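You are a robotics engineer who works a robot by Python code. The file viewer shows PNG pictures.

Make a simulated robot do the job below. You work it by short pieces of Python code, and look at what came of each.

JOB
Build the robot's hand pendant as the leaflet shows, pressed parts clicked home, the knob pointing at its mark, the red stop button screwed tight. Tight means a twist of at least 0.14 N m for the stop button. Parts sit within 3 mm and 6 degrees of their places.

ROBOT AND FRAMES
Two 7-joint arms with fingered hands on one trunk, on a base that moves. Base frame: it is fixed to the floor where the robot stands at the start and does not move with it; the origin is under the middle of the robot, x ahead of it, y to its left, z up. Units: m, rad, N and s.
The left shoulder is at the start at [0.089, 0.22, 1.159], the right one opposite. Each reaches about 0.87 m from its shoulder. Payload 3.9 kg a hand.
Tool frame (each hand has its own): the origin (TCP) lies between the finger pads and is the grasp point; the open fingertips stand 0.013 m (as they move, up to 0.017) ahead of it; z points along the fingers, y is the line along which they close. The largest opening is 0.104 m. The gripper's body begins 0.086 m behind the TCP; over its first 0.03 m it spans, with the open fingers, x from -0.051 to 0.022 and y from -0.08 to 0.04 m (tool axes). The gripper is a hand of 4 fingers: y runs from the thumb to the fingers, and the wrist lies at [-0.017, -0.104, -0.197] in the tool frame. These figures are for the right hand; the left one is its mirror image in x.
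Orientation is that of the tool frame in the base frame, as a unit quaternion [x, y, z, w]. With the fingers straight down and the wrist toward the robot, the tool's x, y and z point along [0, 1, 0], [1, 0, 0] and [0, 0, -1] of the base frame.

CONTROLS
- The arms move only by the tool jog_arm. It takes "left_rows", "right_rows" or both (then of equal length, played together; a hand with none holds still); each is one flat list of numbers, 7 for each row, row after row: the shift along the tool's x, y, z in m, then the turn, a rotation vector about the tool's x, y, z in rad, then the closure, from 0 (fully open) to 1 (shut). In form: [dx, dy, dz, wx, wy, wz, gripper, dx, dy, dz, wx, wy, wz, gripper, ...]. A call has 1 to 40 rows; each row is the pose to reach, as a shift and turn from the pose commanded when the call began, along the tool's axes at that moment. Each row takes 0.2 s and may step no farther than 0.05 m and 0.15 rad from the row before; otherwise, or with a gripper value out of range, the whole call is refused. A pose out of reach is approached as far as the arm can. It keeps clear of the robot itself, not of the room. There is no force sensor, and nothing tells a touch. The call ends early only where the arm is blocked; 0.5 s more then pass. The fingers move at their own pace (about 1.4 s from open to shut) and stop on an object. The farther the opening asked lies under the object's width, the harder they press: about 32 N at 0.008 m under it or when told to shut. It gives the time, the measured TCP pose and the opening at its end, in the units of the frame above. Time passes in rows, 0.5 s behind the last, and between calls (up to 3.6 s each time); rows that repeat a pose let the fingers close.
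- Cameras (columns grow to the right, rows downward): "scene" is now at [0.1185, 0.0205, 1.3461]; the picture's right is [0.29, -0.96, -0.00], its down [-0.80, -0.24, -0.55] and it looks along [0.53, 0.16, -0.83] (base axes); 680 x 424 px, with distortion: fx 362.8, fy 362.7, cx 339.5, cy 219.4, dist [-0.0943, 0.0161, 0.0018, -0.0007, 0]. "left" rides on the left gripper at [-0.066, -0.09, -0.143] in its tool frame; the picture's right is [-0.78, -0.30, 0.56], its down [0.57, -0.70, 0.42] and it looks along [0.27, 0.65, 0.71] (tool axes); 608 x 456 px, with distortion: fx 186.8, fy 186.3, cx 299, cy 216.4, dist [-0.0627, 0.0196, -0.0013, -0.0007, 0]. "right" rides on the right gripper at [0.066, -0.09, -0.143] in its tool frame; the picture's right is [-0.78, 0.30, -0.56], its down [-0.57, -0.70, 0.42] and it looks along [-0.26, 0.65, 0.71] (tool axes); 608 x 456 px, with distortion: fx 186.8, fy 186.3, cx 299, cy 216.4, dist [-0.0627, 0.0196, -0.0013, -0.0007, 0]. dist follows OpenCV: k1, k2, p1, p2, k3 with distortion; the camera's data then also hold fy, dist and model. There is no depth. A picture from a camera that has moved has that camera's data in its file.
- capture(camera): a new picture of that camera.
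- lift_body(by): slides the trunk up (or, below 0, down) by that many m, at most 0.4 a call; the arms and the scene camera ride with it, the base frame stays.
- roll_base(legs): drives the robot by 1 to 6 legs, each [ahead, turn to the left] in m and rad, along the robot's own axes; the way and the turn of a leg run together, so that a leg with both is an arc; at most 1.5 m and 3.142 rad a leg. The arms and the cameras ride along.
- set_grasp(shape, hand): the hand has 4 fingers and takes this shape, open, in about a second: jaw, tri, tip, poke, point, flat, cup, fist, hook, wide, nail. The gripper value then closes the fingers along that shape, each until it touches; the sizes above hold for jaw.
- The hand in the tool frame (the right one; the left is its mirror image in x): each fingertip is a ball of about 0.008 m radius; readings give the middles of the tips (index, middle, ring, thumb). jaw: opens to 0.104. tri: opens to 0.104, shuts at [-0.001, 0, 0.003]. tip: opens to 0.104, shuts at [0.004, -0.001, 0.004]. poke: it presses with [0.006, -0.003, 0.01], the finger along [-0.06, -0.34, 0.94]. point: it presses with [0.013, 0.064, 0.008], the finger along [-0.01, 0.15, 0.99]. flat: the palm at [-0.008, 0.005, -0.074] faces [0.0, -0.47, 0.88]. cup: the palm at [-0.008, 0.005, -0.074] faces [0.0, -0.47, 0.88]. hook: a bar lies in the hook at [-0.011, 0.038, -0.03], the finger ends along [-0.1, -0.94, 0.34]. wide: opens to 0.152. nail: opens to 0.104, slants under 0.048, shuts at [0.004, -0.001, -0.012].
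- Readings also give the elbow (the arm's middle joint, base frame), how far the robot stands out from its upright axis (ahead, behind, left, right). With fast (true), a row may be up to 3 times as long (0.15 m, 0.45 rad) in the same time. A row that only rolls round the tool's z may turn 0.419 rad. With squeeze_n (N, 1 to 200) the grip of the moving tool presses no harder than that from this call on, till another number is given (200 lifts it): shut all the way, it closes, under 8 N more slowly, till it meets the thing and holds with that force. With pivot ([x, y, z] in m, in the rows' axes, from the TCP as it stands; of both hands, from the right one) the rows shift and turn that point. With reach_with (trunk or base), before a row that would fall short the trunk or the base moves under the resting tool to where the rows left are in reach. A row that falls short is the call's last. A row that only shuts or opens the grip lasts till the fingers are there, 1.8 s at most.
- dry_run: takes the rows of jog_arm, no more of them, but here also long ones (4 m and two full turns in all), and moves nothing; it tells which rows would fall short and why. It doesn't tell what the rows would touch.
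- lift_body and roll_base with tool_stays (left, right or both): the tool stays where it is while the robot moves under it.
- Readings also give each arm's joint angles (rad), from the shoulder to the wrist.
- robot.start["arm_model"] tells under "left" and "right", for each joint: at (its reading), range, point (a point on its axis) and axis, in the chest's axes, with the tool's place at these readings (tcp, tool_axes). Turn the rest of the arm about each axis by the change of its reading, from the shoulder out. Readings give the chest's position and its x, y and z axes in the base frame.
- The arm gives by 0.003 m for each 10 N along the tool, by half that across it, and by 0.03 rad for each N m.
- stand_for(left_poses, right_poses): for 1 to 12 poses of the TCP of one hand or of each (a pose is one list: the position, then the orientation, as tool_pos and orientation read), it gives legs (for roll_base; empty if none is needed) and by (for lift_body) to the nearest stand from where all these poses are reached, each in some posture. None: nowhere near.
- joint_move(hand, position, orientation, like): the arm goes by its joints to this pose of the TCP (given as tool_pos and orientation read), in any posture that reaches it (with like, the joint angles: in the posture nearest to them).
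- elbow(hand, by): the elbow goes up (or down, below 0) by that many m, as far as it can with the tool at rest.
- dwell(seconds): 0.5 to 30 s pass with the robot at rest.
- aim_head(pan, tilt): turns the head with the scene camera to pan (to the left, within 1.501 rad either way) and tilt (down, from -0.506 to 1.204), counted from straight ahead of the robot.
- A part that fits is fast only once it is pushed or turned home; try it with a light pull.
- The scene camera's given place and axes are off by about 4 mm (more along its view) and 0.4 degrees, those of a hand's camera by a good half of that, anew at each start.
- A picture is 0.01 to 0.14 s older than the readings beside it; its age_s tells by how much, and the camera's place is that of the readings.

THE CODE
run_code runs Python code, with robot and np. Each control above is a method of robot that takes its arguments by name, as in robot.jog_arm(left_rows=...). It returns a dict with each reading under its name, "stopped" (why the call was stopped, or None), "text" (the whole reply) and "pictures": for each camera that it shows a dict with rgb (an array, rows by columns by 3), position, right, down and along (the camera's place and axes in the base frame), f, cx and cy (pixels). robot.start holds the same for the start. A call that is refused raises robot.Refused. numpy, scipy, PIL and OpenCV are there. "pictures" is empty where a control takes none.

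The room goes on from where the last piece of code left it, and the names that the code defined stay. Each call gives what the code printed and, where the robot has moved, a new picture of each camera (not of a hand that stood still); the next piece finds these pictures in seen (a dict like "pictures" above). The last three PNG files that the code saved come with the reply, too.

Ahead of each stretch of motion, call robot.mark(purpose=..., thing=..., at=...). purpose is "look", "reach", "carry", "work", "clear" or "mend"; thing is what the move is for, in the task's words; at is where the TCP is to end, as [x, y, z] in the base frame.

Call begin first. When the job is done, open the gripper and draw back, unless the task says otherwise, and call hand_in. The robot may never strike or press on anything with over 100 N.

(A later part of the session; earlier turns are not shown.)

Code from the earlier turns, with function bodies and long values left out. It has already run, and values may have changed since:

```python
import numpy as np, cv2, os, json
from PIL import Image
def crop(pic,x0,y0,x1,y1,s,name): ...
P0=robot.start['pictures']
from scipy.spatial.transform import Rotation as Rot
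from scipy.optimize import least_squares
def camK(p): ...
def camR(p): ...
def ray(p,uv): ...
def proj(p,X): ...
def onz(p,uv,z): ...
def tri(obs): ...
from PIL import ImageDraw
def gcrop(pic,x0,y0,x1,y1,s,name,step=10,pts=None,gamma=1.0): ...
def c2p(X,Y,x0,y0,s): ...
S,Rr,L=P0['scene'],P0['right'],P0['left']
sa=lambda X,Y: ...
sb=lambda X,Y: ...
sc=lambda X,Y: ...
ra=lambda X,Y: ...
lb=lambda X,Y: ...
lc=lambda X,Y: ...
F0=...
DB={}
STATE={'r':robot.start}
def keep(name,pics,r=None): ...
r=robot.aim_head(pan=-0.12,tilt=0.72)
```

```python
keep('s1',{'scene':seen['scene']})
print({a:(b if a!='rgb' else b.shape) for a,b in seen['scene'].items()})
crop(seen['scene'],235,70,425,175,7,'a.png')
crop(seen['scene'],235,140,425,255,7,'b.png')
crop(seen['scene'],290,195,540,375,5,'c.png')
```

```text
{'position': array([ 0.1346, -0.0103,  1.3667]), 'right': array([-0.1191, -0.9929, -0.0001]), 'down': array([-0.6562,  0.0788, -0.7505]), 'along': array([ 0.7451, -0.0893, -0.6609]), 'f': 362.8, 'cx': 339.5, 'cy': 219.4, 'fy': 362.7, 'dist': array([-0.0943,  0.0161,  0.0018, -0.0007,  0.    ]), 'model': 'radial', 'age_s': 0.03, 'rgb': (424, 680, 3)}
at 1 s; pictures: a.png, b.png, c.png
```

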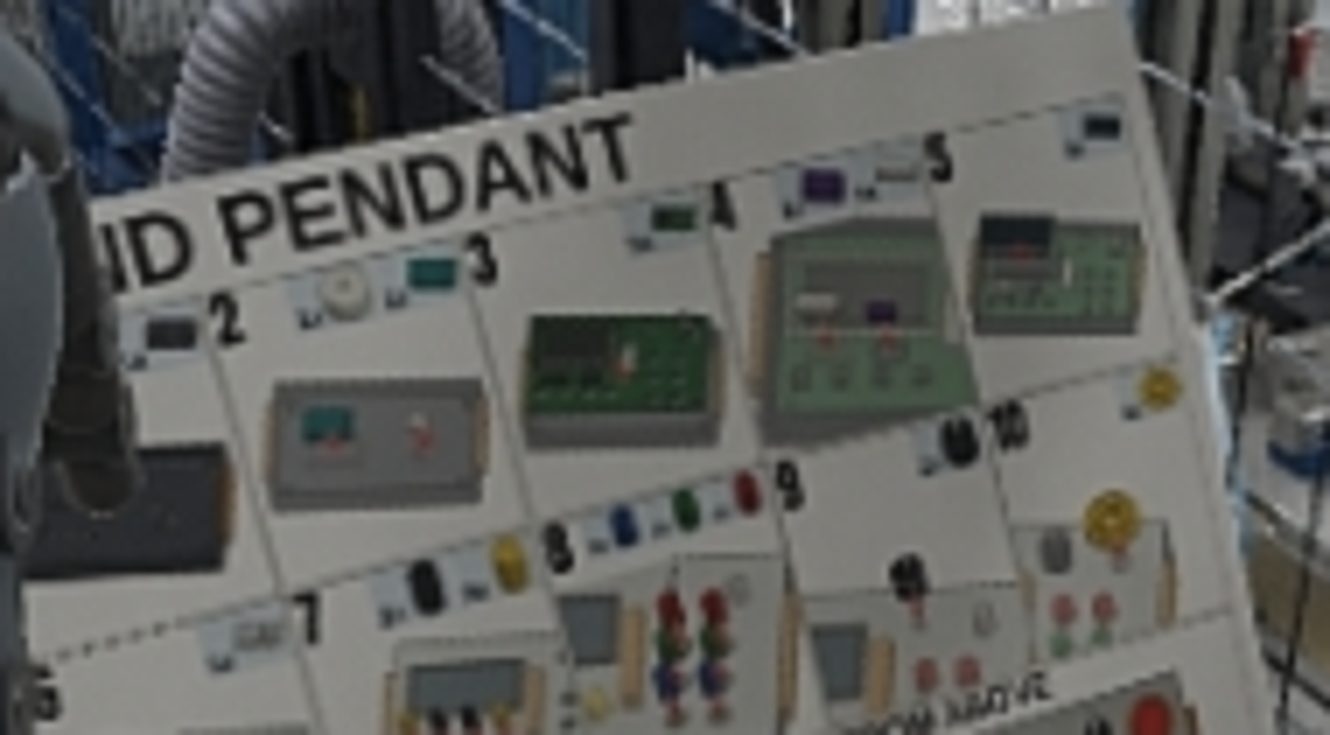

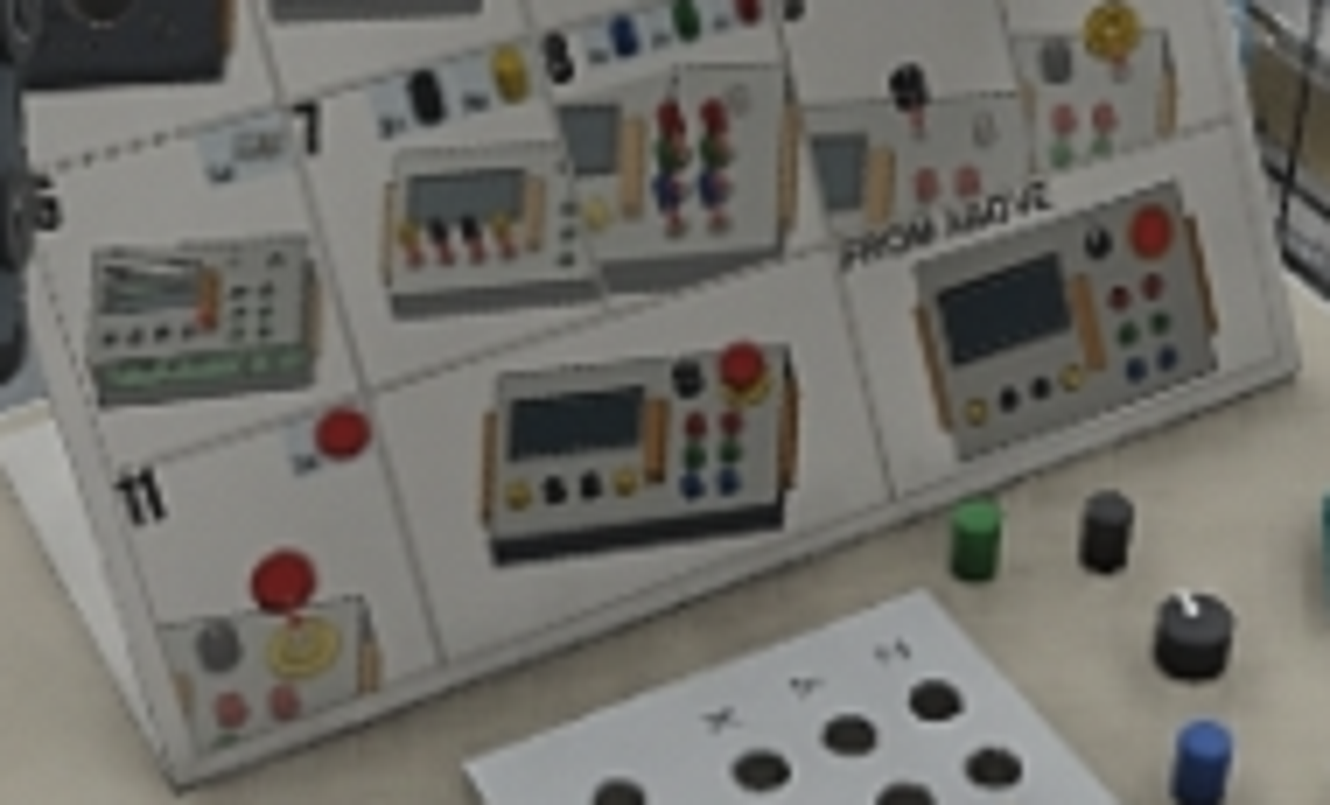

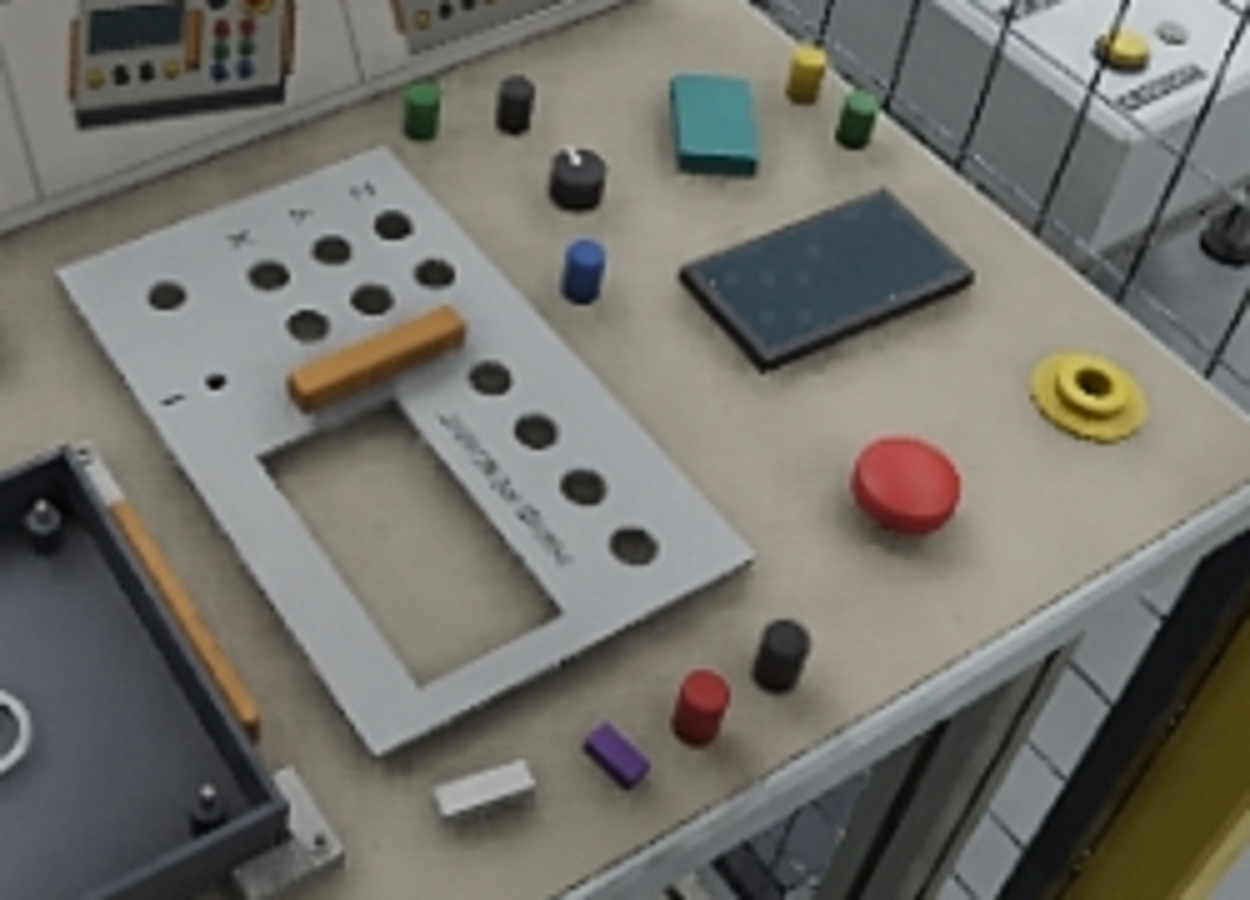

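```python
S1=DB['s1_scene']
gcrop(S1,400,90,680,424,3.5,'a.png',step=20)
gcrop(Rr,180,0,420,340,3.5,'b.png',step=20)
gcrop(S,440,0,680,424,3,'c.png',step=20)
```

```text
at 1 s; pictures: a.png, b.png, c.png
```

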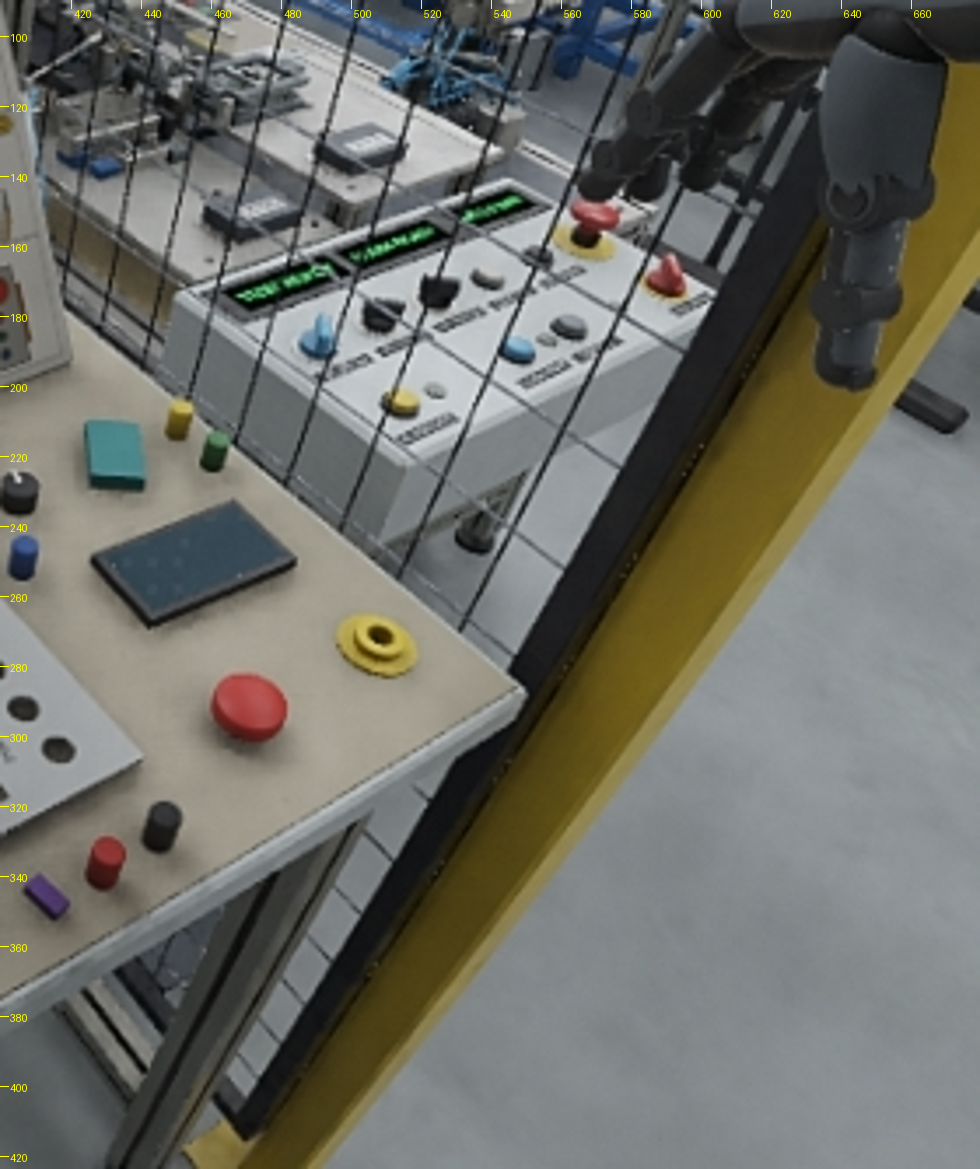

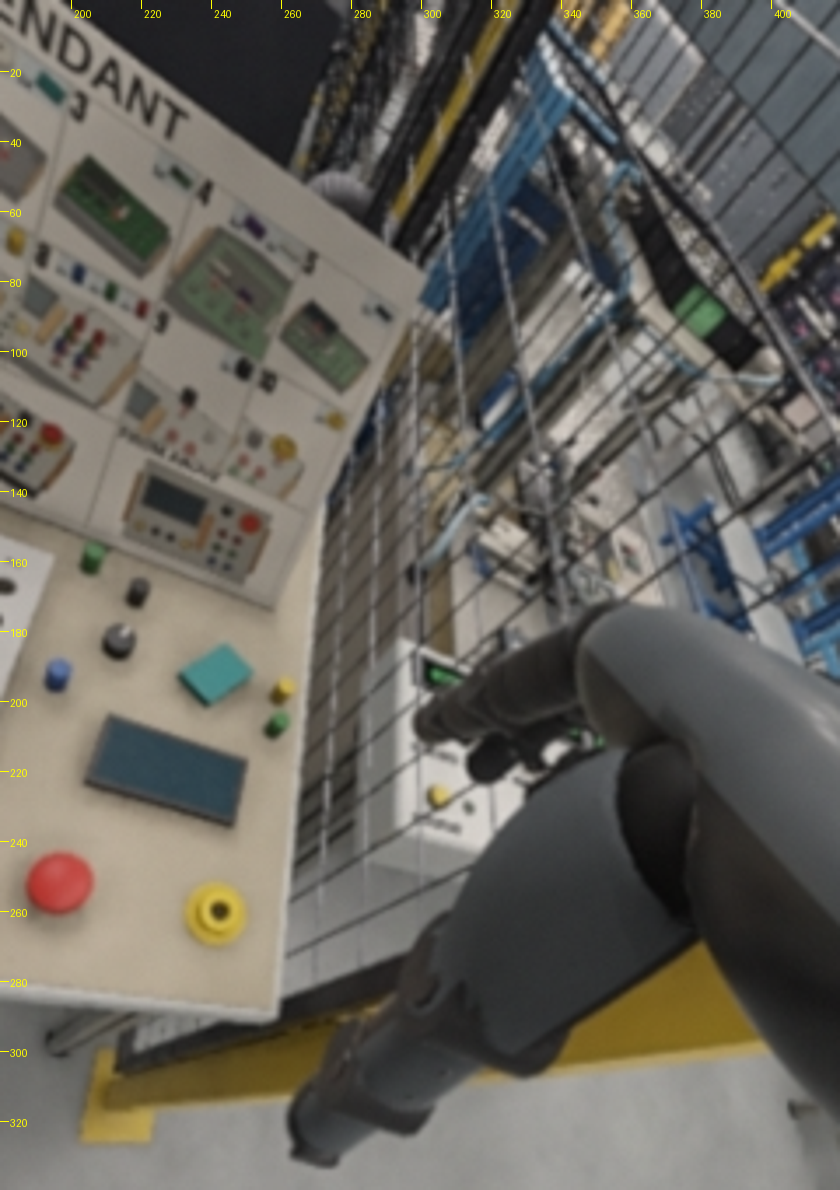

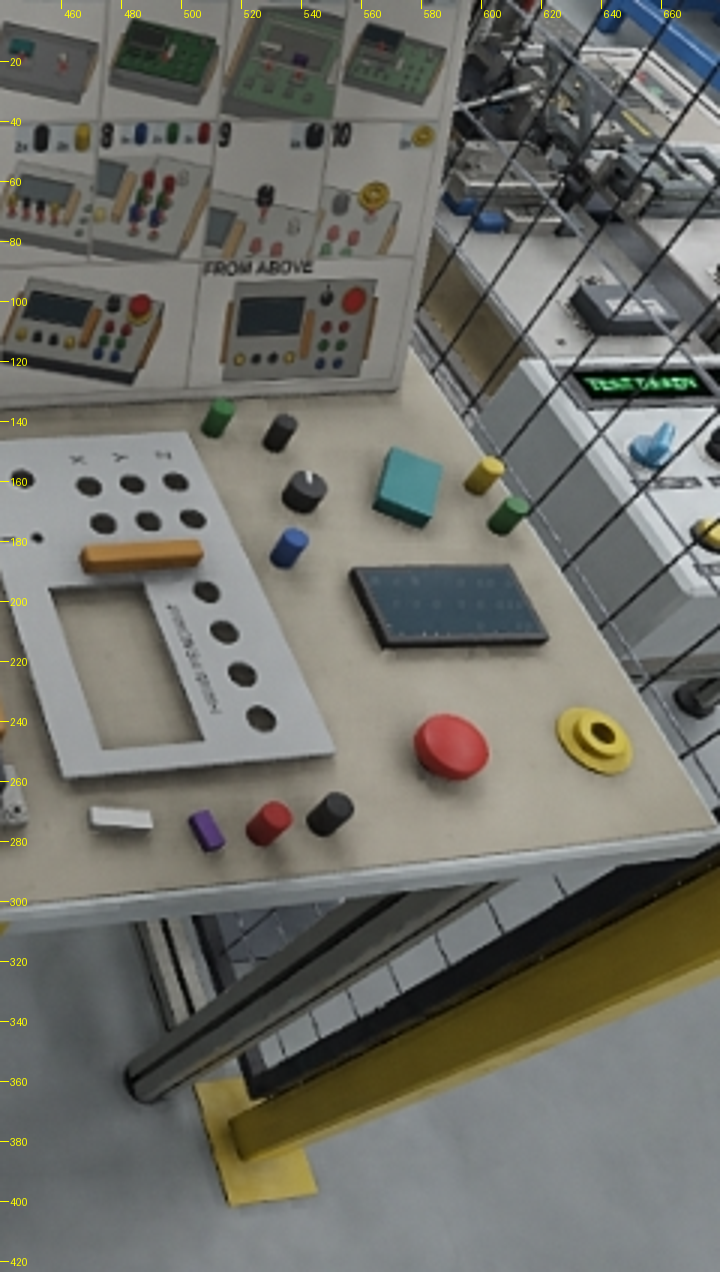

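```python
TH=np.radians(21.4)
U=np.array([np.cos(TH),np.sin(TH),0]);V=np.array([-np.sin(TH),np.cos(TH),0]);Z=np.array([0,0,1.])
RB=np.array([U,V,Z])
def toB(X): return np.asarray(X)@RB.T
def frB(X): return np.asarray(X)@RB
s1a=lambda X,Y:c2p(X,Y,400,90,3.5)
rb=lambda X,Y:c2p(X,Y,180,0,3.5)
s0c=lambda X,Y:c2p(X,Y,440,0,3)
for n,uv in [('postbase1',(228,1120)),('postbase2',(240,1160)),('plate',(197,1082)),('plate',(228,1205)),('plate',(317,1192)),('leg',(143,1095))]:
    X=onz(S,s0c(*uv),0.01);print(n,X,toB(X))
X,e=tri([(S,s0c(255,1098)),(Rr,rb(116,1072)),(S1,s1a(247,1138))]);print('fence corner',X,toB(X),e)
X,e=tri([(Rr,rb(277,1018)),(S1,s1a(525,690))]);print('bench corner',X,toB(X),e)
for uv in [(410,345),(715,822),(0,908)]:
    X=onz(S,s0c(*uv),0.82);print('edge',X,toB(X))
X,e=tri([(Rr,rb(423,270)),(S1,c2p(1122,5,235,70,7)),(L,c2p(606,12,240,30,5))]);print('leaf top right',X,toB(X),e)
for k,v in F0.items():
    obs=[(p,u) for p,u in zip((S,Rr,L),v) if u is not None]
    X,e=tri(obs);print(k,toB(X),end='; ')
print()
print(toB(robot.start['right_tool_pos']),toB(robot.start['right_elbow']),toB(robot.start['left_tool_pos']))
```

```text
postbase1 [ 0.5229 -0.5115  0.01  ] [ 0.3002 -0.6671  0.01  ]
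postbase2 [ 0.4807 -0.5284  0.01  ] [ 0.2547 -0.6674  0.01  ]
plate [ 0.5579 -0.4715  0.01  ] [ 0.3473 -0.6426  0.01  ]
plate [ 0.427  -0.5176  0.01  ] [ 0.2087 -0.6377  0.01  ]
plate [ 0.4681 -0.6204  0.01  ] [ 0.2095 -0.7484  0.01  ]
leg [ 0.525  -0.4085  0.01  ] [ 0.3397 -0.5719  0.01  ]
fence corner [ 0.533  -0.5034  0.0914] [ 0.3126 -0.6632  0.0914] [array([-1.38, -1.05]), array([0.  , 1.49]), array([-0.22, -1.27])]
bench corner [ 0.5155 -0.4737  0.8093] [ 0.3072 -0.6291  0.8093] [array([0.08, 0.62]), array([-0.71, -0.46])]
edge [ 0.8886 -0.3147  0.82  ] [ 0.7125 -0.6172  0.82  ]
edge [ 0.5159 -0.4656  0.82  ] [ 0.3104 -0.6217  0.82  ]
edge [ 0.3519 -0.0683  0.82  ] [ 0.3027 -0.192   0.82  ]
leaf top right [ 0.9566 -0.2361  1.0873] [ 0.8045 -0.5689  1.0873] [array([-1.61,  2.37]), array([-0.39, -1.75]), array([-0.2 , -1.87])]
p_stop [ 0.589  -0.2714  0.8289]; p_f1 [ 0.5792 -0.3133  0.829 ]; p_f2 [ 0.5795 -0.3434  0.8291]; p_f3 [ 0.5794 -0.3737  0.8295]; p_n1 [ 0.5472 -0.3137  0.8289]; p_n2 [ 0.5471 -0.3434  0.8295]; p_n3 [ 0.5476 -0.3741  0.829 ]; p_knob [ 0.5388 -0.268   0.8287]; p_r1 [ 0.4899 -0.3625  0.8282]; p_r2 [ 0.4596 -0.3629  0.8287]; p_r3 [ 0.4291 -0.3631  0.8286]; p_r4 [ 0.3991 -0.3634  0.8285]; p_c1 [ 0.6236 -0.2375  0.8282]; p_c2 [ 0.6236 -0.3967  0.8305]; p_c3 [ 0.3746 -0.3995  0.8275]; p_c4 [ 0.3733 -0.2399  0.8271]; buzz [ 0.6067 -0.1922  0.8329]; ring [ 0.4422 -0.1311  0.8224]; rect1 [0.4617 0.0106 0.8214]; rect2 [ 0.4621 -0.049   0.8206]; rect3 [ 0.4224 -0.0496  0.821 ]; rect4 [0.4221 0.0103 0.8214]; pin1 [0.5059 0.0327 0.8374]; pin2 [ 0.5042 -0.1809  0.8457]; pin3 [ 0.3804 -0.1836  0.8375]; pin4 [0.3794 0.0318 0.8377]; scr1 [0.5324 0.0598 0.821 ]; scr2 [ 0.5283 -0.2067  0.8324]; scr3 [ 0.355  -0.2081  0.8312]; pcbhole [0.4525 0.1981 0.8211]; pcbcorner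 [0.4607 0.1882 0.8205]; bat1 [ 0.6005 -0.5398  0.8298]; bat2 [ 0.5808 -0.5681  0.8316]; bat3 [ 0.5351 -0.5338  0.8351]; bat4 [ 0.556  -0.5082  0.8313]; d1 [ 0.5027 -0.4682  0.8258]; d2 [ 0.4962 -0.5759  0.8285]; d3 [ 0.4391 -0.5714  0.8306]; d4 [ 0.4459 -0.4642  0.8267]; leaf1 [ 0.6598 -0.1618  0.8224]; leaf2 [ 0.6633 -0.5777  0.8255]; 
[ 0.2928 -0.5303  1.1353] [-0.1049 -0.5108  1.1426] [ 0.5244 -0.1293  1.1284]
at 1 s; pictures: none, as the robot has not moved
```

```python
OBS={}  # point -> {pic: uv}
def add(pic,d,f=None):
    for k,uv in d.items():
        OBS.setdefault(k,{})[pic]=np.array(f(*uv) if f else uv,float)
for k,v in F0.items():
    for n,u in zip(('s0_scene','s0_right','s0_left'),v):
        if u is not None: OBS.setdefault(k,{})[n]=np.array(u)
add('s1_scene',dict(p_stop=(167,295),p_f1=(268,274),p_f2=(331,249),p_f3=(393,225),p_n1=(307,324),p_n2=(372,298),p_n3=(435,272),p_knob=(216,381),
 p_r1=(490,377),p_r2=(536,431),p_r3=(584,487),p_r4=(634,546),p_c1=(55,271),p_c2=(386,146),p_c3=(755,555),p_c4=(380,753),
 pin2=(42,506),pin3=(207,793),scr2=(84,455),scr3=(319,840),bat1=(671,76),bat2=(749,78),bat3=(757,160),bat4=(679,156),
 d1=(682,271),d2=(885,188),d3=(975,272),d4=(764,361)),lambda X,Y:c2p(X,Y,290,195,5))
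MOUNT={c:np.zeros(6) for c in('scene','left','right')}
def cal(p,m=None,e=None):
    m=MOUNT[p['cam']] if m is None else m
    if e is not None: m=m+e
    R=camR(p); q=dict(p)
    q['position']=np.array(p['position'])+m[:3]@R
    R2=Rot.from_rotvec(m[3:]).as_matrix().T@R
    q['right'],q['down'],q['along']=R2
    return q
def fproj(p,X):
    # fast projection
    R=np.array([p['right'],p['down'],p['along']])
    Xc=(np.asarray(X,float).reshape(-1,3)-p['position'])@R.T
    x=Xc[:,0]/Xc[:,2];y=Xc[:,1]/Xc[:,2];k1,k2,p1,p2,k3=p['dist']
    r2=x*x+y*y;g=1+k1*r2+k2*r2*r2+k3*r2**3
    xd=x*g+2*p1*x*y+p2*(r2+2*x*x);yd=y*g+p1*(r2+2*y*y)+2*p2*x*y
    return np.c_[p['f']*xd+p['cx'],p['fy']*yd+p['cy']]
LEVEL=[['p_stop','p_f1','p_f2','p_f3','p_n1','p_n2','p_n3','p_knob','p_r1','p_r2','p_r3','p_r4','p_c1','p_c2','p_c3','p_c4'],['rect1','rect2','rect3','rect4'],['pin1','pin2','pin3','pin4'],['scr1','scr2','scr3'],['bat1','bat2','bat3','bat4'],['d1','d2','d3','d4'],['leaf1','leaf2']]
PT={};PE={}
SIG={'scene':np.array([.003,.003,.005,.005,.005,.005]),'left':np.array([.0018,.0018,.003,.003,.003,.003]),'right':np.array([.0018,.0018,.003,.003,.003,.003])}
def BA(extra=None,verbose=True,pe_sig=np.array([.0002]*3+[.0006]*3)):
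    names=[k for k in OBS if len(OBS[k])>=2 or any(k in g for g in LEVEL)]
    pics=sorted({n for k in names for n in OBS[k]})
    cams=['scene','left','right']
    X0=[]
    for k in names:
        if k in PT: X0.append(PT[k])
        elif len(OBS[k])>=2: X0.append(tri([(cal(DB[n]),u) for n,u in OBS[k].items()])[0])
        else:
            n,u=list(OBS[k].items())[0];X0.append(onz(cal(DB[n]),u,0.83))
    x0=np.r_[np.concatenate([MOUNT[c] for c in cams]),np.zeros(6*len(pics)),np.ravel(X0)]
    idx={k:i for i,k in enumerate(names)}
    per={n:([idx[k] for k in names if n in OBS[k]],np.array([OBS[k][n] for k in names if n in OBS[k]])) for n in pics}
    def unpack(x):
        return {c:x[6*i:6*i+6] for i,c in enumerate(cams)},{n:x[18+6*i:24+6*i] for i,n in enumerate(pics)},x[18+6*len(pics):].reshape(-1,3)
    def res(x):
        M,E,X=unpack(x);r=[]
        for n in pics:
            ii,uv=per[n];r.append(((fproj(cal(DB[n],M[DB[n]['cam']],E[n]),X[ii])-uv)/0.25).ravel())
            r.append(E[n]/pe_sig)
        for c in cams:r.append(M[c]/SIG[c])
        for g in LEVEL:
            z=X[[idx[k] for k in g if k in idx],2]
            if len(z)>1:r.append((z-z.mean())/0.0002)
        if extra:r.append(extra(M,E,X,idx))
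        return np.concatenate(r)
    s=least_squares(res,x0,loss='soft_l1',f_scale=1.5,x_scale=1e-3)
    M,E,X=unpack(s.x)
    for c in cams:MOUNT[c]=M[c].copy()
    for k in names:PT[k]=X[idx[k]].copy()
    for n in pics:PE[n]=E[n].copy()
    cov=np.linalg.inv(s.jac.T@s.jac);sd=np.sqrt(np.diag(cov))
    if verbose:
        for i,c in enumerate(cams):print(c,'mm',M[c][:3]*1e3,'mrad',M[c][3:]*1e3,'sd',np.round(sd[6*i:6*i+6]*1e3,1))
        for n in pics:
            ii,uv=per[n];e=fproj(cal(DB[n],None,E[n]),X[ii])-uv
            bad=[(names[i],np.round(q,1)) for i,q in zip(ii,e) if np.hypot(*q)>0.8]
            print(n,len(ii),'rms %.2f'%np.sqrt((e**2).mean()),np.round(E[n]*1e3,2),bad)
    return names,sd[18+6*len(pics):].reshape(-1,3)
names,sd=BA()
for k,s_ in zip(names,sd):print(k,toB(PT[k]),np.round(s_*1e3,1))
```

```text
scene mm [-2.6669 -1.3535  3.8826] mrad [4.7856 0.7698 1.2023] sd [1.4 1.6 1.5 1.9 1.9 1.8]
left mm [ 0.4483 -0.4855 -2.4545] mrad [-1.1902 -8.0794 -0.6927] sd [1.5 1.2 2.1 2.  3.1 1.7]
right mm [0.0657 0.3231 0.765 ] mrad [-2.1836  0.2912  0.7707] sd [1.4 1.3 2.1 2.1 2.3 1.9]
s0_left 41 rms 0.26 [ 0.01 -0.01 -0.01 -0.05 -0.16 -0.03] [('bat1', array([ 0.3, -1. ])), ('bat3', array([-0.3,  0.8])), ('leaf1', array([-0.2,  1.1]))]
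s0_right 30 rms 0.22 [ 0.    0.    0.   -0.08  0.01  0.03] [('bat3', array([0.6, 0.6]))]
s0_scene 41 rms 0.21 [-0.01 -0.01  0.01  0.13 -0.23 -0.4 ] [('d4', array([ 0.8, -0.5]))]
s1_scene 28 rms 0.18 [-0.    0.   -0.   -0.07  0.24  0.42] []
p_stop [ 0.5929 -0.2708  0.8264] [3.2 1.6 3.6]
p_f1 [ 0.5833 -0.313   0.8264] [3.2 1.5 3.6]
p_f2 [ 0.5837 -0.3432  0.8264] [3.3 1.5 3.6]
p_f3 [ 0.5837 -0.3738  0.8264] [3.4 1.5 3.6]
p_n1 [ 0.551  -0.3133  0.8264] [3.1 1.5 3.6]
p_n2 [ 0.5512 -0.3434  0.8265] [3.1 1.5 3.6]
p_n3 [ 0.5515 -0.3742  0.8264] [3.2 1.5 3.6]
p_knob [ 0.5423 -0.2673  0.8264] [2.9 1.5 3.6]
p_r1 [ 0.493  -0.3621  0.8264] [2.9 1.4 3.6]
p_r2 [ 0.4625 -0.3626  0.8264] [2.7 1.4 3.6]
p_r3 [ 0.4319 -0.3628  0.8264] [2.5 1.4 3.6]
p_r4 [ 0.4018 -0.3631  0.8264] [2.4 1.4 3.6]
p_c1 [ 0.6273 -0.2365  0.8263] [3.3 1.8 3.6]
p_c2 [ 0.6286 -0.3975  0.8264] [3.7 1.6 3.6]
p_c3 [ 0.377  -0.3989  0.8264] [2.4 1.4 3.6]
p_c4 [ 0.3754 -0.2394  0.8264] [2.  1.3 3.6]
buzz [ 0.6109 -0.1912  0.8303] [3.2 1.9 3.7]
ring [ 0.4432 -0.1289  0.8284] [2.1 1.7 3.7]
rect1 [0.4619 0.0112 0.8281] [1.9 2.3 3.6]
rect2 [ 0.4623 -0.0478  0.8281] [2.  2.1 3.6]
rect3 [ 0.4232 -0.0484  0.8281] [1.8 2.  3.6]
rect4 [0.4226 0.0107 0.8281] [1.8 2.2 3.6]
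pin1 [0.5055 0.0332 0.844 ] [2.1 2.6 3.5]
pin2 [ 0.5069 -0.1796  0.844 ] [2.5 1.6 3.5]
pin3 [ 0.382  -0.1807  0.8439] [1.9 1.4 3.5]
pin4 [0.3802 0.0319 0.8441] [1.6 2.2 3.5]
scr1 [0.5308 0.0594 0.8302] [2.2 2.9 3.6]
scr2 [ 0.5313 -0.2058  0.8303] [2.7 1.6 3.6]
scr3 [ 0.3572 -0.2071  0.8303] [1.8 1.3 3.5]
pcbhole [0.4514 0.1949 0.8309] [1.7 3.3 3.7]
pcbcorner [0.4596 0.1853 0.8301] [1.8 3.3 3.7]
bat1 [ 0.605  -0.5403  0.8282] [4.1 1.9 3.7]
bat2 [ 0.5857 -0.57    0.8282] [4.1 1.9 3.7]
bat3 [ 0.5404 -0.5372  0.8283] [3.7 1.9 3.7]
bat4 [ 0.5599 -0.5088  0.8282] [3.7 1.7 3.7]
d1 [ 0.5051 -0.4671  0.8252] [3.3 1.6 3.7]
d2 [ 0.5003 -0.5773  0.8253] [3.6 2.  3.7]
d3 [ 0.4429 -0.5744  0.8254] [3.2 2.1 3.7]
d4 [ 0.4484 -0.4639  0.8253] [2.9 1.6 3.6]
leaf1 [ 0.6637 -0.1598  0.8202] [3.5 2.3 3.8]
leaf2 [ 0.6703 -0.581   0.8202] [4.8 2.  3.8]
at 1 s; pictures: none, as the robot has not moved
```

```python
from scipy.spatial.transform import Slerp
def Rpsi(psi,tx=0,ty=0):
    a=TH+np.radians(psi)
    y=np.array([np.cos(a),np.sin(a),0]);z=np.array([0,0,-1.]);x=np.cross(y,z)
    R=np.c_[x,y,z]
    return R@Rot.from_rotvec([np.radians(tx),0,0]).as_matrix()@Rot.from_rotvec([0,np.radians(ty),0]).as_matrix()
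def psi_of(R):
    x=R[:,0]; return (np.degrees(np.arctan2(x[1],x[0])-TH)-90+180)%360-180
def meas(h,r=None):
    r=r or STATE['r']
    return np.array(r[h+'_tool_pos'],float),Rot.from_quat(r[h+'_orientation']).as_matrix()
CMD={h:meas(h) for h in('left','right')}
GR={'left':0.0,'right':0.0}
def rel(h,p,R,g):
    p0,R0=CMD[h]
    return list(R0.T@(p-p0))+list(Rot.from_matrix(R0.T@R).as_rotvec())+[g]
def dry(h,poses):
    rows=[]
    for pb,R in poses: rows+=rel(h,frB(pb),R,0.5)
    return robot.dry_run(**{h+'_rows':[float(x) for x in rows]})
r=dry('left',[([0.60,-0.19,0.93],Rpsi(-60)),([0.61,-0.19,0.83],Rpsi(-60)),([0.443,-0.129,0.84],Rpsi(-60))])
print(r)
r=dry('right',[([0.57,-0.54,0.93],Rpsi(-36)),([0.57,-0.54,0.83],Rpsi(-36)),([0.443,-0.2,0.93],Rpsi(30)),([0.443,-0.02,0.84],Rpsi(90))])
print(r)
```

```text
{'stopped': None, 'text': 'every row is in reach\nleft fingertips at the last pose, as now bent (base frame): [[0.498, -0.004, 0.838], [0.513, 0.014, 0.837], [0.528, 0.032, 0.841], [0.412, 0.08, 0.84]]', 'every row is in reach': '', 'left fingertips at the last pose, as now bent (base frame)': [[0.498, -0.004, 0.838], [0.513, 0.014, 0.837], [0.528, 0.032, 0.841], [0.412, 0.08, 0.84]], 'pictures': {}}
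{'stopped': None, 'text': 'every row is in reach\nright fingertips at the last pose, as now bent (base frame): [[0.389, 0.194, 0.838], [0.41, 0.203, 0.837], [0.433, 0.211, 0.841], [0.443, 0.088, 0.84]]', 'every row is in reach': '', 'right fingertips at the last pose, as now bent (base frame)': [[0.389, 0.194, 0.838], [0.41, 0.203, 0.837], [0.433, 0.211, 0.841], [0.443, 0.088, 0.84]], 'pictures': {}}
at 1 s; pictures: scene
```

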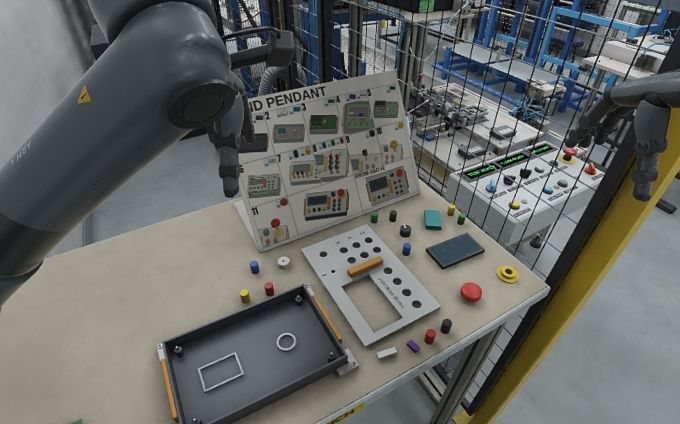

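```python
AM=robot.start['arm_model']
def FK(h,q,chest=None):
    m=AM[h];chest=np.array(STATE['r']['chest position']) if chest is None else chest
    R=np.eye(3);t=np.zeros(3);pts=[];axs=[]
    for i in range(7):
        p=np.array(m['point'][i]);a=np.array(m['axis'][i]);a=a/np.linalg.norm(a)
        pts.append(R@p+t+chest);axs.append(R@a)
        Ri=Rot.from_rotvec(a*(q[i]-m['at'][i])).as_matrix()
        t=t+R@(p-Ri@p);R=R@Ri
    return R@np.array(m['tcp'])+t+chest,R@np.array(m['tool_axes']).T,np.array(pts),np.array(axs)
def IK(h,p,R,q0,chest=None,w=0.02,it=60):
    q=np.array(q0,float);lo,hi=np.array(AM[h]['range']).T;mid=(lo+hi)/2;hw=(hi-lo)/2
    for _ in range(it):
        P,Rr_,pts,axs=FK(h,q,chest)
        e=np.r_[p-P,0.3*Rot.from_matrix(R@Rr_.T).as_rotvec()]
        J=np.r_[np.cross(axs,P-pts).T,0.3*axs.T]
        Ji=J.T@np.linalg.inv(J@J.T+1e-4*np.eye(6))
        x=(q-mid)/hw
        dq=Ji@e+(np.eye(7)-Ji@J)@(-w*10*x**5/hw)
        n=np.abs(dq).max()
        if n>0.3:dq*=0.3/n
        q=np.clip(q+dq,lo,hi)
    P,Rr_,pts,axs=FK(h,q,chest)
    return q,np.linalg.norm(p-P),np.linalg.norm(Rot.from_matrix(R@Rr_.T).as_rotvec()),pts
def reachmap(h,pb,psis,chest=None):
    out=[]
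    q0=np.array(STATE['r'][h+'_joint angles']);lo,hi=np.array(AM[h]['range']).T
    for ps in psis:
        q,e,er,pts=IK(h,frB(pb),Rpsi(ps),q0,chest)
        if e<0.002:q0=q
        print(h,pb,ps,'err %.3f %.3f'%(e,er),'margin %.2f'%np.minimum(q-lo,hi-q).min(),np.round(q,2),'elbow',np.round(toB(pts[3]),2),'wrist',np.round(toB(pts[5]),2))
reachmap('right',[0.44,-0.02,0.84],[0,-30,-60,-90]);reachmap('right',[0.44,-0.02,0.84],[30,60,90,120,150,180])
reachmap('left',[0.44,-0.13,0.84],[-30,0,30,60,90]);reachmap('left',[0.44,-0.13,0.84],[-60,-90,-120,-150,-180])
reachmap('right',[0.57,-0.54,0.83],[-20,-36,-60,0,20,54])
reachmap('left',[0.52,-0.34,0.84],[-30,0])
```

```text
right [0.44, -0.02, 0.84] 0 err 0.286 0.629 margin 0.00 [-1.15  2.57  1.07  2.31  0.61 -1.01  2.22] elbow [ 0.08 -0.46  1.29] wrist [ 0.31 -0.23  1.15]
right [0.44, -0.02, 0.84] -30 err 0.324 0.776 margin 0.00 [-1.15  2.57  1.17  2.34  0.95 -1.35  2.64] elbow [ 0.08 -0.45  1.29] wrist [ 0.32 -0.22  1.16]
right [0.44, -0.02, 0.84] -60 err 0.350 0.863 margin 0.00 [-1.15  2.57  1.28  2.26  1.36 -1.5   3.  ] elbow [ 0.08 -0.45  1.29] wrist [ 0.34 -0.24  1.19]
right [0.44, -0.02, 0.84] -90 err 0.352 0.622 margin 0.00 [-1.15  2.57  1.33  2.13  1.69 -1.51  3.  ] elbow [ 0.08 -0.45  1.29] wrist [ 0.37 -0.27  1.2 ]
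right [0.44, -0.02, 0.84] 30 err 0.000 0.000 margin 0.45 [ 0.94  0.5  -1.33  2.06  0.53 -1.18  0.87] elbow [ 0.19 -0.39  1.01] wrist [ 0.36 -0.09  1.04]
right [0.44, -0.02, 0.84] 60 err 0.000 0.000 margin 0.51 [ 1.07  0.58 -1.32  2.01  1.01 -0.92  0.24] elbow [ 0.21 -0.41  1.05] wrist [ 0.4  -0.12  1.04]
right [0.44, -0.02, 0.84] 90 err 0.000 0.000 margin 0.70 [ 1.16  0.51 -1.26  1.82  1.57 -0.99 -0.55] elbow [ 0.23 -0.39  1.07] wrist [ 0.46 -0.12  1.04]
right [0.44, -0.02, 0.84] 120 err 0.000 0.000 margin 0.71 [ 1.24  0.35 -1.22  1.54  1.85 -1.3  -1.16] elbow [ 0.26 -0.35  1.08] wrist [ 0.51 -0.1   1.04]
right [0.44, -0.02, 0.84] 150 err 0.000 0.000 margin 0.46 [ 1.4   0.17 -1.31  1.26  2.04 -1.55 -1.68] elbow [ 0.28 -0.29  1.11] wrist [ 0.54 -0.06  1.04]
right [0.44, -0.02, 0.84] 180 err 0.000 0.000 margin 0.26 [ 1.56 -0.   -1.46  1.07  2.1  -1.74 -2.16] elbow [ 0.29 -0.23  1.13] wrist [ 0.54 -0.    1.04]
left [0.44, -0.13, 0.84] -30 err 0.000 0.000 margin 0.22 [ 0.56  0.78 -1.09  2.3   0.24 -1.51  1.25] elbow [0.36 0.28 0.97] wrist [ 0.36 -0.06  1.04]
left [0.44, -0.13, 0.84] 0 err 0.000 0.000 margin 0.09 [ 0.56  0.53 -1.09  2.17  0.09 -1.92  1.61] elbow [0.35 0.22 0.94] wrist [ 0.34 -0.11  1.04]
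left [0.44, -0.13, 0.84] 30 err 0.000 0.000 margin 0.01 [ 0.15 -0.2  -0.73  1.8  -0.77 -2.    1.35] elbow [0.18 0.09 0.87] wrist [ 0.34 -0.17  1.04]
left [0.44, -0.13, 0.84] 60 err 0.030 0.117 margin 0.00 [ 0.22 -0.4  -0.53  1.54 -0.98 -2.01  1.68] elbow [0.17 0.03 0.9 ] wrist [ 0.38 -0.2   1.03]
left [0.44, -0.13, 0.84] 90 err 0.109 0.311 margin 0.00 [ 0.4  -0.4  -0.26  1.35 -1.01 -2.01  2.08] elbow [0.21 0.02 0.91] wrist [ 0.46 -0.2   1.01]
left [0.44, -0.13, 0.84] -60 err 0.000 0.000 margin 0.20 [ 0.46  0.86 -0.91  2.31  0.52 -1.21  0.64] elbow [0.35 0.31 0.98] wrist [ 0.4  -0.03  1.04]
left [0.44, -0.13, 0.84] -90 err 0.000 0.000 margin 0.28 [ 0.6   0.97 -0.89  2.24  1.06 -1.02  0.02] elbow [0.38 0.32 1.02] wrist [ 0.46 -0.03  1.04]
left [0.44, -0.13, 0.84] -120 err 0.000 0.000 margin 0.46 [ 0.79  0.95 -0.93  2.06  1.57 -1.1  -0.65] elbow [0.4  0.29 1.05] wrist [ 0.51 -0.05  1.04]
left [0.44, -0.13, 0.84] -150 err 0.000 0.000 margin 0.67 [ 0.99  0.85 -1.04  1.84  1.87 -1.33 -1.2 ] elbow [0.43 0.24 1.07] wrist [ 0.54 -0.09  1.04]
left [0.44, -0.13, 0.84] -180 err 0.000 0.000 margin 0.48 [ 1.23  0.74 -1.26  1.65  2.04 -1.53 -1.67] elbow [0.45 0.18 1.11] wrist [ 0.54 -0.15  1.04]
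right [0.57, -0.54, 0.83] -20 err 0.000 0.000 margin 1.07 [ 0.81  0.88 -0.83  1.34  0.83 -0.94  0.6 ] elbow [ 0.12 -0.48  1.04] wrist [ 0.47 -0.52  1.03]
right [0.57, -0.54, 0.83] -36 err 0.000 0.000 margin 0.94 [ 0.83  0.84 -0.87  1.34  0.65 -1.06  0.96] elbow [ 0.13 -0.47  1.04] wrist [ 0.48 -0.49  1.03]
right [0.57, -0.54, 0.83] -60 err 0.000 0.000 margin 0.71 [ 0.89  0.75 -0.93  1.26  0.52 -1.3   1.38] elbow [ 0.15 -0.45  1.04] wrist [ 0.5  -0.46  1.03]
right [0.57, -0.54, 0.83] 0 err 0.000 0.000 margin 1.19 [ 0.91  0.94 -0.93  1.26  1.25 -0.82  0.08] elbow [ 0.12 -0.49  1.07] wrist [ 0.47 -0.56  1.03]
right [0.57, -0.54, 0.83] 20 err 0.000 0.000 margin 1.00 [ 0.96  0.85 -0.82  1.03  1.54 -0.96 -0.56] elbow [ 0.15 -0.47  1.07] wrist [ 0.48 -0.59  1.03]
right [0.57, -0.54, 0.83] 54 err 0.026 0.018 margin 0.57 [ 1.1   0.64 -0.61  0.61  1.6  -1.39 -1.34] elbow [ 0.2  -0.43  1.08] wrist [ 0.5  -0.61  1.03]
left [0.52, -0.34, 0.84] -30 err 0.000 0.000 margin 0.69 [ 1.15  0.29 -1.29  1.43  0.55 -1.27  1.32] elbow [0.41 0.08 1.04] wrist [ 0.44 -0.27  1.04]
left [0.52, -0.34, 0.84] 0 err 0.000 0.000 margin 0.48 [ 1.3   0.15 -1.41  1.26  0.68 -1.52  1.83] elbow [0.4  0.03 1.07] wrist [ 0.42 -0.32  1.04]
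at 1 s; pictures: none, as the robot has not moved
```

```python
add('s0_scene',dict(blue1=(765,73),red1=(816,222),yel1=(669,217)),sb)
add('s0_left',dict(blue1=(384,157),red1=(499,232),yel1=(425,301)),lc)
add('s0_right',dict(blue1=(275,17),red1=(180,113),green1=(1036,288),black1=(1099,338),yel2=(1307,481),green2=(1299,528),blue2=(984,455),red2=(595,781),black2=(721,795),knob=(1072,409),stop=(986,757),collar=(1214,800)),ra)
add('s0_scene',dict(green1=(521,78),black1=(627,104),yel2=(971,177),green2=(1011,244),blue2=(641,297),red2=(611,757),black2=(715,741),knob=(663,204),stop=(903,638),collar=(1154,622)),sa)
add('s1_scene',dict(green1=(423,93),black1=(517,87),yel2=(810,57),green2=(861,101),blue2=(587,254),red2=(704,688),black2=(786,638),knob=(579,165),stop=(907,474),collar=(1094,381)),lambda X,Y:c2p(X,Y,290,195,5))
add('s0_left',dict(green1=(257,338),black1=(336,284),yel2=(606,83),green2=(706,89),blue2=(527,404),red2=(1140,841),black2=(1220,733),knob=(447,320)),lb)
CAPS=['blue1','red1','yel1','green1','black1','yel2','green2','blue2','red2','black2']
LEVEL.append(CAPS)
names,sd=BA()
for k in CAPS+['knob','stop','collar','buzz','leaf1','p_stop']:print(k,toB(PT[k]))
robot.mark(purpose='reach',thing='buzzer',at=[float(x) for x in PT['buzz']])
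r=robot.set_grasp(shape='tip',hand='left');print(r['left_fingertips'],r['left_finger_gap'])
robot.mark(purpose='reach',thing='battery',at=[float(x) for x in (PT['bat1']+PT['bat3'])/2])
r=robot.set_grasp(shape='tri',hand='right');print(r['right_fingertips'],r['right_finger_gap'])
STATE['r']=r
print(r['text'])
```

```text
scene mm [-2.4907 -1.683   3.9418] mrad [4.2013 1.1116 1.8571] sd [1.4 1.5 1.5 1.7 1.7 1.7]
left mm [ 0.5245 -0.7428 -1.9257] mrad [-1.2734 -6.4367  0.3752] sd [1.5 1.2 2.  1.8 2.8 1.7]
right mm [-0.3087  0.1366  0.7911] mrad [-2.3366  0.1839  0.5278] sd [1.4 1.3 2.  2.1 2.  1.8]
s0_left 52 rms 0.24 [ 0.01 -0.01 -0.01 -0.05 -0.15  0.01] [('bat1', array([ 0.3, -1. ])), ('bat3', array([-0.3,  0.8])), ('leaf1', array([-0.2,  1.2]))]
s0_right 42 rms 0.25 [-0.    0.    0.   -0.08  0.01  0.02] [('bat3', array([0.5, 0.7])), ('black2', array([-0.1, -0.9]))]
s0_scene 54 rms 0.22 [-0.02 -0.01  0.    0.17 -0.23 -0.66] [('d4', array([ 0.7, -0.5]))]
s1_scene 38 rms 0.20 [ 0.01  0.    0.   -0.11  0.24  0.71] []
blue1 [ 0.6209 -0.1354  0.8401]
red1 [ 0.5568 -0.1421  0.8401]
yel1 [ 0.5625 -0.097   0.8401]
green1 [ 0.6371 -0.4225  0.8401]
black1 [ 0.62   -0.462   0.8401]
yel2 [ 0.5732 -0.5952  0.8401]
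green2 [ 0.5379 -0.594   0.8401]
blue2 [ 0.5195 -0.4263  0.8401]
red2 [ 0.3363 -0.3414  0.8402]
black2 [ 0.3389 -0.3781  0.8401]
knob [ 0.5684 -0.459   0.8359]
stop [ 0.372  -0.4648  0.836 ]
collar [ 0.3735 -0.5705  0.8279]
buzz [ 0.61   -0.1914  0.8311]
leaf1 [ 0.6624 -0.1601  0.8212]
p_stop [ 0.592  -0.2709  0.8271]
[[-0.0118, 0.0576, 0.0035], [0.0104, -0.0033, -0.0421], [0.0301, -0.008, -0.0484], [-0.0001, -0.0607, 0.001]] 0.0983
[[0.0123, 0.0587, 0.0037], [-0.011, 0.0593, 0.0035], [-0.0297, -0.0073, -0.0488], [0.0, -0.06, 0.0007]] 0.1036
time_s: 3.1
left_tool_pos: [0.5353, 0.0709, 1.1284]
left_orientation: [0.707, 0.707, 0.0, 0.0]
left_finger_gap: 0.098
left_shape: tip
left_fingertips: [[-0.0118, 0.0576, 0.0035], [0.0111, -0.0041, -0.0445], [0.0295, -0.0065, -0.0544], [-0.0001, -0.0607, 0.001]]
left_joint angles: [1.131, 0.717, -0.562, 2.129, 0.906, -2.011, 1.161]
left_elbow: [0.3455, 0.3448, 1.1032]
right_tool_pos: [0.4661, -0.3869, 1.1353]
right_orientation: [0.707, 0.707, -0.001, 0.0]
right_finger_gap: 0.1036
right_shape: tri
right_fingertips: [[0.0123, 0.0587, 0.0037], [-0.011, 0.0593, 0.0035], [-0.0297, -0.0073, -0.0488], [0.0, -0.06, 0.0007]]
right_joint angles: [-0.084, 1.499, 0.648, 2.211, 1.494, -1.531, 0.576]
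right_elbow: [0.0887, -0.5139, 1.1426]
trunk travel left (down, up): [-0.6, 0.34]
robot x, y, heading: [-0.0019, 0.0003, -0.004]
stands out: [0.602, 0.235, 0.42, 0.581]
chest position: [0.0001, 0.0002, 1.1472]
chest axes: [[1.0, 0.0, -0.0001], [0.0, 1.0, 0.0001], [0.0001, -0.0001, 1.0]]
head pan, tilt: [-0.119, 0.723]
at 3 s; pictures: scene, left
```

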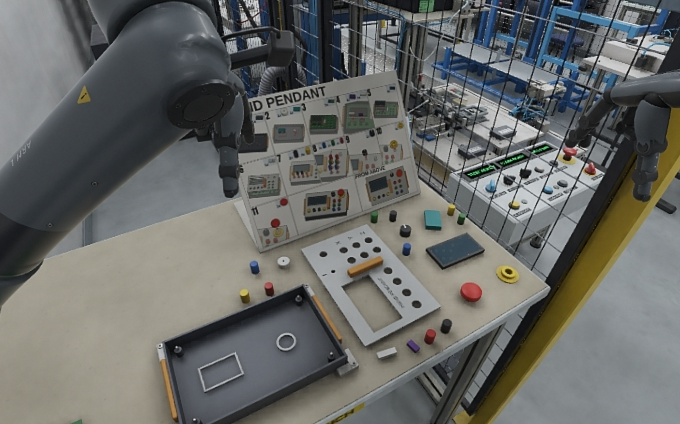

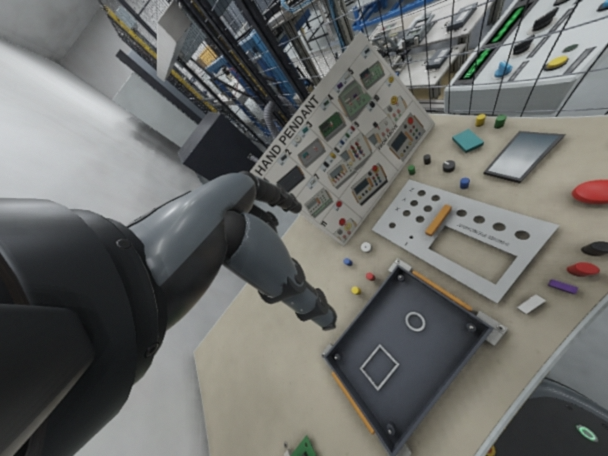

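```python
def st_of(h,r=None):
    p,R=meas(h,r); ps=psi_of(R)
    return np.r_[toB(p),ps]
ST={}
for h in('left','right'):
    p,R=meas(h);ST[h]=np.r_[toB(p),-21.4,0,0,0.0]   # u,v,z,psi,tx,ty,g
def pose(s): return frB(s[:3]),Rpsi(s[3],s[4],s[5])
def W(h,prev,**k):
    s=prev.copy()
    if 'p' in k: s[:3]=k['p']
    if 'd' in k: s[:3]+=np.array(k['d'])
    for i,n in ((2,'z'),(3,'psi'),(4,'tx'),(5,'ty'),(6,'g')):
        if n in k:s[i]=k[n]
    return s
def plan(h,wps,blend=0.4):
    pts=[ST[h].copy()];ts=[0.]
    for k in wps:
        s=W(h,pts[-1],**k);a=pts[-1]
        ang=np.linalg.norm(Rot.from_matrix(pose(a)[1].T@pose(s)[1]).as_rotvec())
        ang=max(ang,np.radians(abs(s[3]-a[3])))
        T=max(np.linalg.norm(s[:3]-a[:3])/k.get('v',0.2),ang/k.get('w',0.68),k.get('t',0),1e-3)
        pts.append(s);ts.append(ts[-1]+T)
    pts=np.array(pts);ts=np.array(ts)
    n=max(1,int(np.ceil((ts[-1]+blend)/0.2-1e-6)))
    sc_=(ts[-1]+blend)/(n*0.2)
    out=[]
    for i in range(1,n+1):
        t=i*0.2*sc_
        tt=np.linspace(t-blend,t,21)
        out.append([np.interp(tt,ts,pts[:,j]).mean() for j in range(7)])
    out=np.array(out);out[-1]=pts[-1]
    return out
LOG=[]
def off(h,r=None):
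    p,R=meas(h,r);pc,Rc=pose(ST[h])
    return toB(p-pc),np.degrees(toB(Rot.from_matrix(R@Rc.T).as_rotvec()))
def report(h,r=None):
    r=r or STATE['r'];d,a=off(h,r)
    print(h,'t',r['time_s'],'tcp',toB(r[h+'_tool_pos']),'psi %.1f'%psi_of(meas(h,r)[1]),'off mm',np.round(d*1e3,1),'deg',np.round(a,2),'gap',r[h+'_finger_gap'],'stopped',r['stopped'])
def play(seqs,dry_=False,quiet=False,**kw):
    n=max(len(s) for s in seqs.values());args={}
    for h,s in seqs.items():
        s=np.vstack([s]+[s[-1:]]*(n-len(s)));p0,R0=pose(ST[h]);rows=[]
        for x in s:
            p,R=pose(x);rows+=list(R0.T@(p-p0))+list(Rot.from_matrix(R0.T@R).as_rotvec())+[min(1,max(0,x[6]))]
        args[h+'_rows']=[round(float(x),6) for x in rows]
    if dry_: return robot.dry_run(**args)['text']
    r=robot.jog_arm(**args,**kw);STATE['r']=r
    for h,s in seqs.items():
        ST[h]=s[-1].copy();LOG.append((h,ST[h].copy(),{a:b for a,b in r.items() if a not in('pictures','text')}))
        if not quiet or r['stopped']:report(h)
    if r['stopped']: print('STOPPED',r['text'])
    return r
def go(left=None,right=None,blend=0.4,**kw):
    seqs={h:plan(h,w,blend) for h,w in(('left',left),('right',right)) if w}
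    return play(seqs,**kw)
def mark(purpose,thing,pb): robot.mark(purpose=purpose,thing=thing,at=[round(float(x),4) for x in frB(pb)])
def snap(name,cams=('scene','left','right')):
    for c in cams:
        r=robot.capture(camera=c);keep(name,r['pictures'])
def tips(h,r=None):
    r=r or STATE['r'];p,R=meas(h,r);return toB(p+np.array(r[h+'_fingertips'])@R.T)
mark('reach','buzzer and battery',[0.605,-0.188,0.89])
r=go(left=[dict(p=[0.595,-0.18,0.94],psi=-72,g=0.58),dict(p=[0.605,-0.188,0.89],psi=-75,v=0.12)],
     right=[dict(p=[0.555,-0.528,0.94],psi=-35,g=0.3),dict(p=[0.57,-0.538,0.89],v=0.12)])
print(r['text']);print(r['pictures'].keys())
```

```text
left t 5.8 tcp [ 0.6018 -0.185   0.9125] psi -73.6 off mm [-3.2  3.  22.5] deg [-0.1   0.24  1.41] gap 0.0599 stopped None
right t 5.8 tcp [ 0.5117 -0.5288  0.9742] psi -32.8 off mm [-58.3   9.2  84.2] deg [-0.07  0.22  2.24] gap 0.0766 stopped None
time_s: 5.8
left_tool_pos: [0.6278, 0.0473, 0.9125]
left_orientation: [0.946, 0.324, -0.002, 0.001]
left_finger_gap: 0.0599
left_shape: tip
left_fingertips: [[-0.0093, 0.0268, 0.0038], [0.0116, -0.0029, -0.0458], [0.0296, -0.0064, -0.0534], [0.0004, -0.0448, 0.0038]]
left_joint angles: [0.888, 0.716, -0.757, 1.719, 1.121, -1.176, 0.045]
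left_elbow: [0.3111, 0.3585, 1.0339]
right_tool_pos: [0.6694, -0.3056, 0.9742]
right_orientation: [0.774, 0.634, -0.002, 0.0]
right_finger_gap: 0.0766
right_shape: tri
right_fingertips: [[0.0114, 0.0471, 0.0036], [-0.0117, 0.0449, 0.0044], [-0.0299, -0.0066, -0.0539], [-0.0002, -0.0457, 0.0034]]
right_joint angles: [-1.147, 2.567, 0.911, 1.632, 1.431, -0.679, 1.161]
right_elbow: [0.2437, -0.3986, 1.2865]
right hand out of reach, approached as far as the arm can: row 9 (row 9: joint 1, 2 at its end (1 is at the shoulder); short by 0.031 m and 0.017 rad)
left joints allow a turn about the tool's z of: [1.571, -1.745]
right joints allow a turn about the tool's z of: [0.0, -0.349]
trunk travel left (down, up): [-0.6, 0.34]
robot x, y, heading: [-0.0019, 0.0003, -0.004]
stands out: [0.742, 0.235, 0.438, 0.476]
chest position: [-0.0, 0.0006, 1.1474]
chest axes: [[1.0, -0.0001, 0.0], [0.0001, 1.0, -0.0003], [0.0, 0.0003, 1.0]]
head pan, tilt: [-0.119, 0.723]
dict_keys([])
at 6 s; pictures: scene, right, left
```

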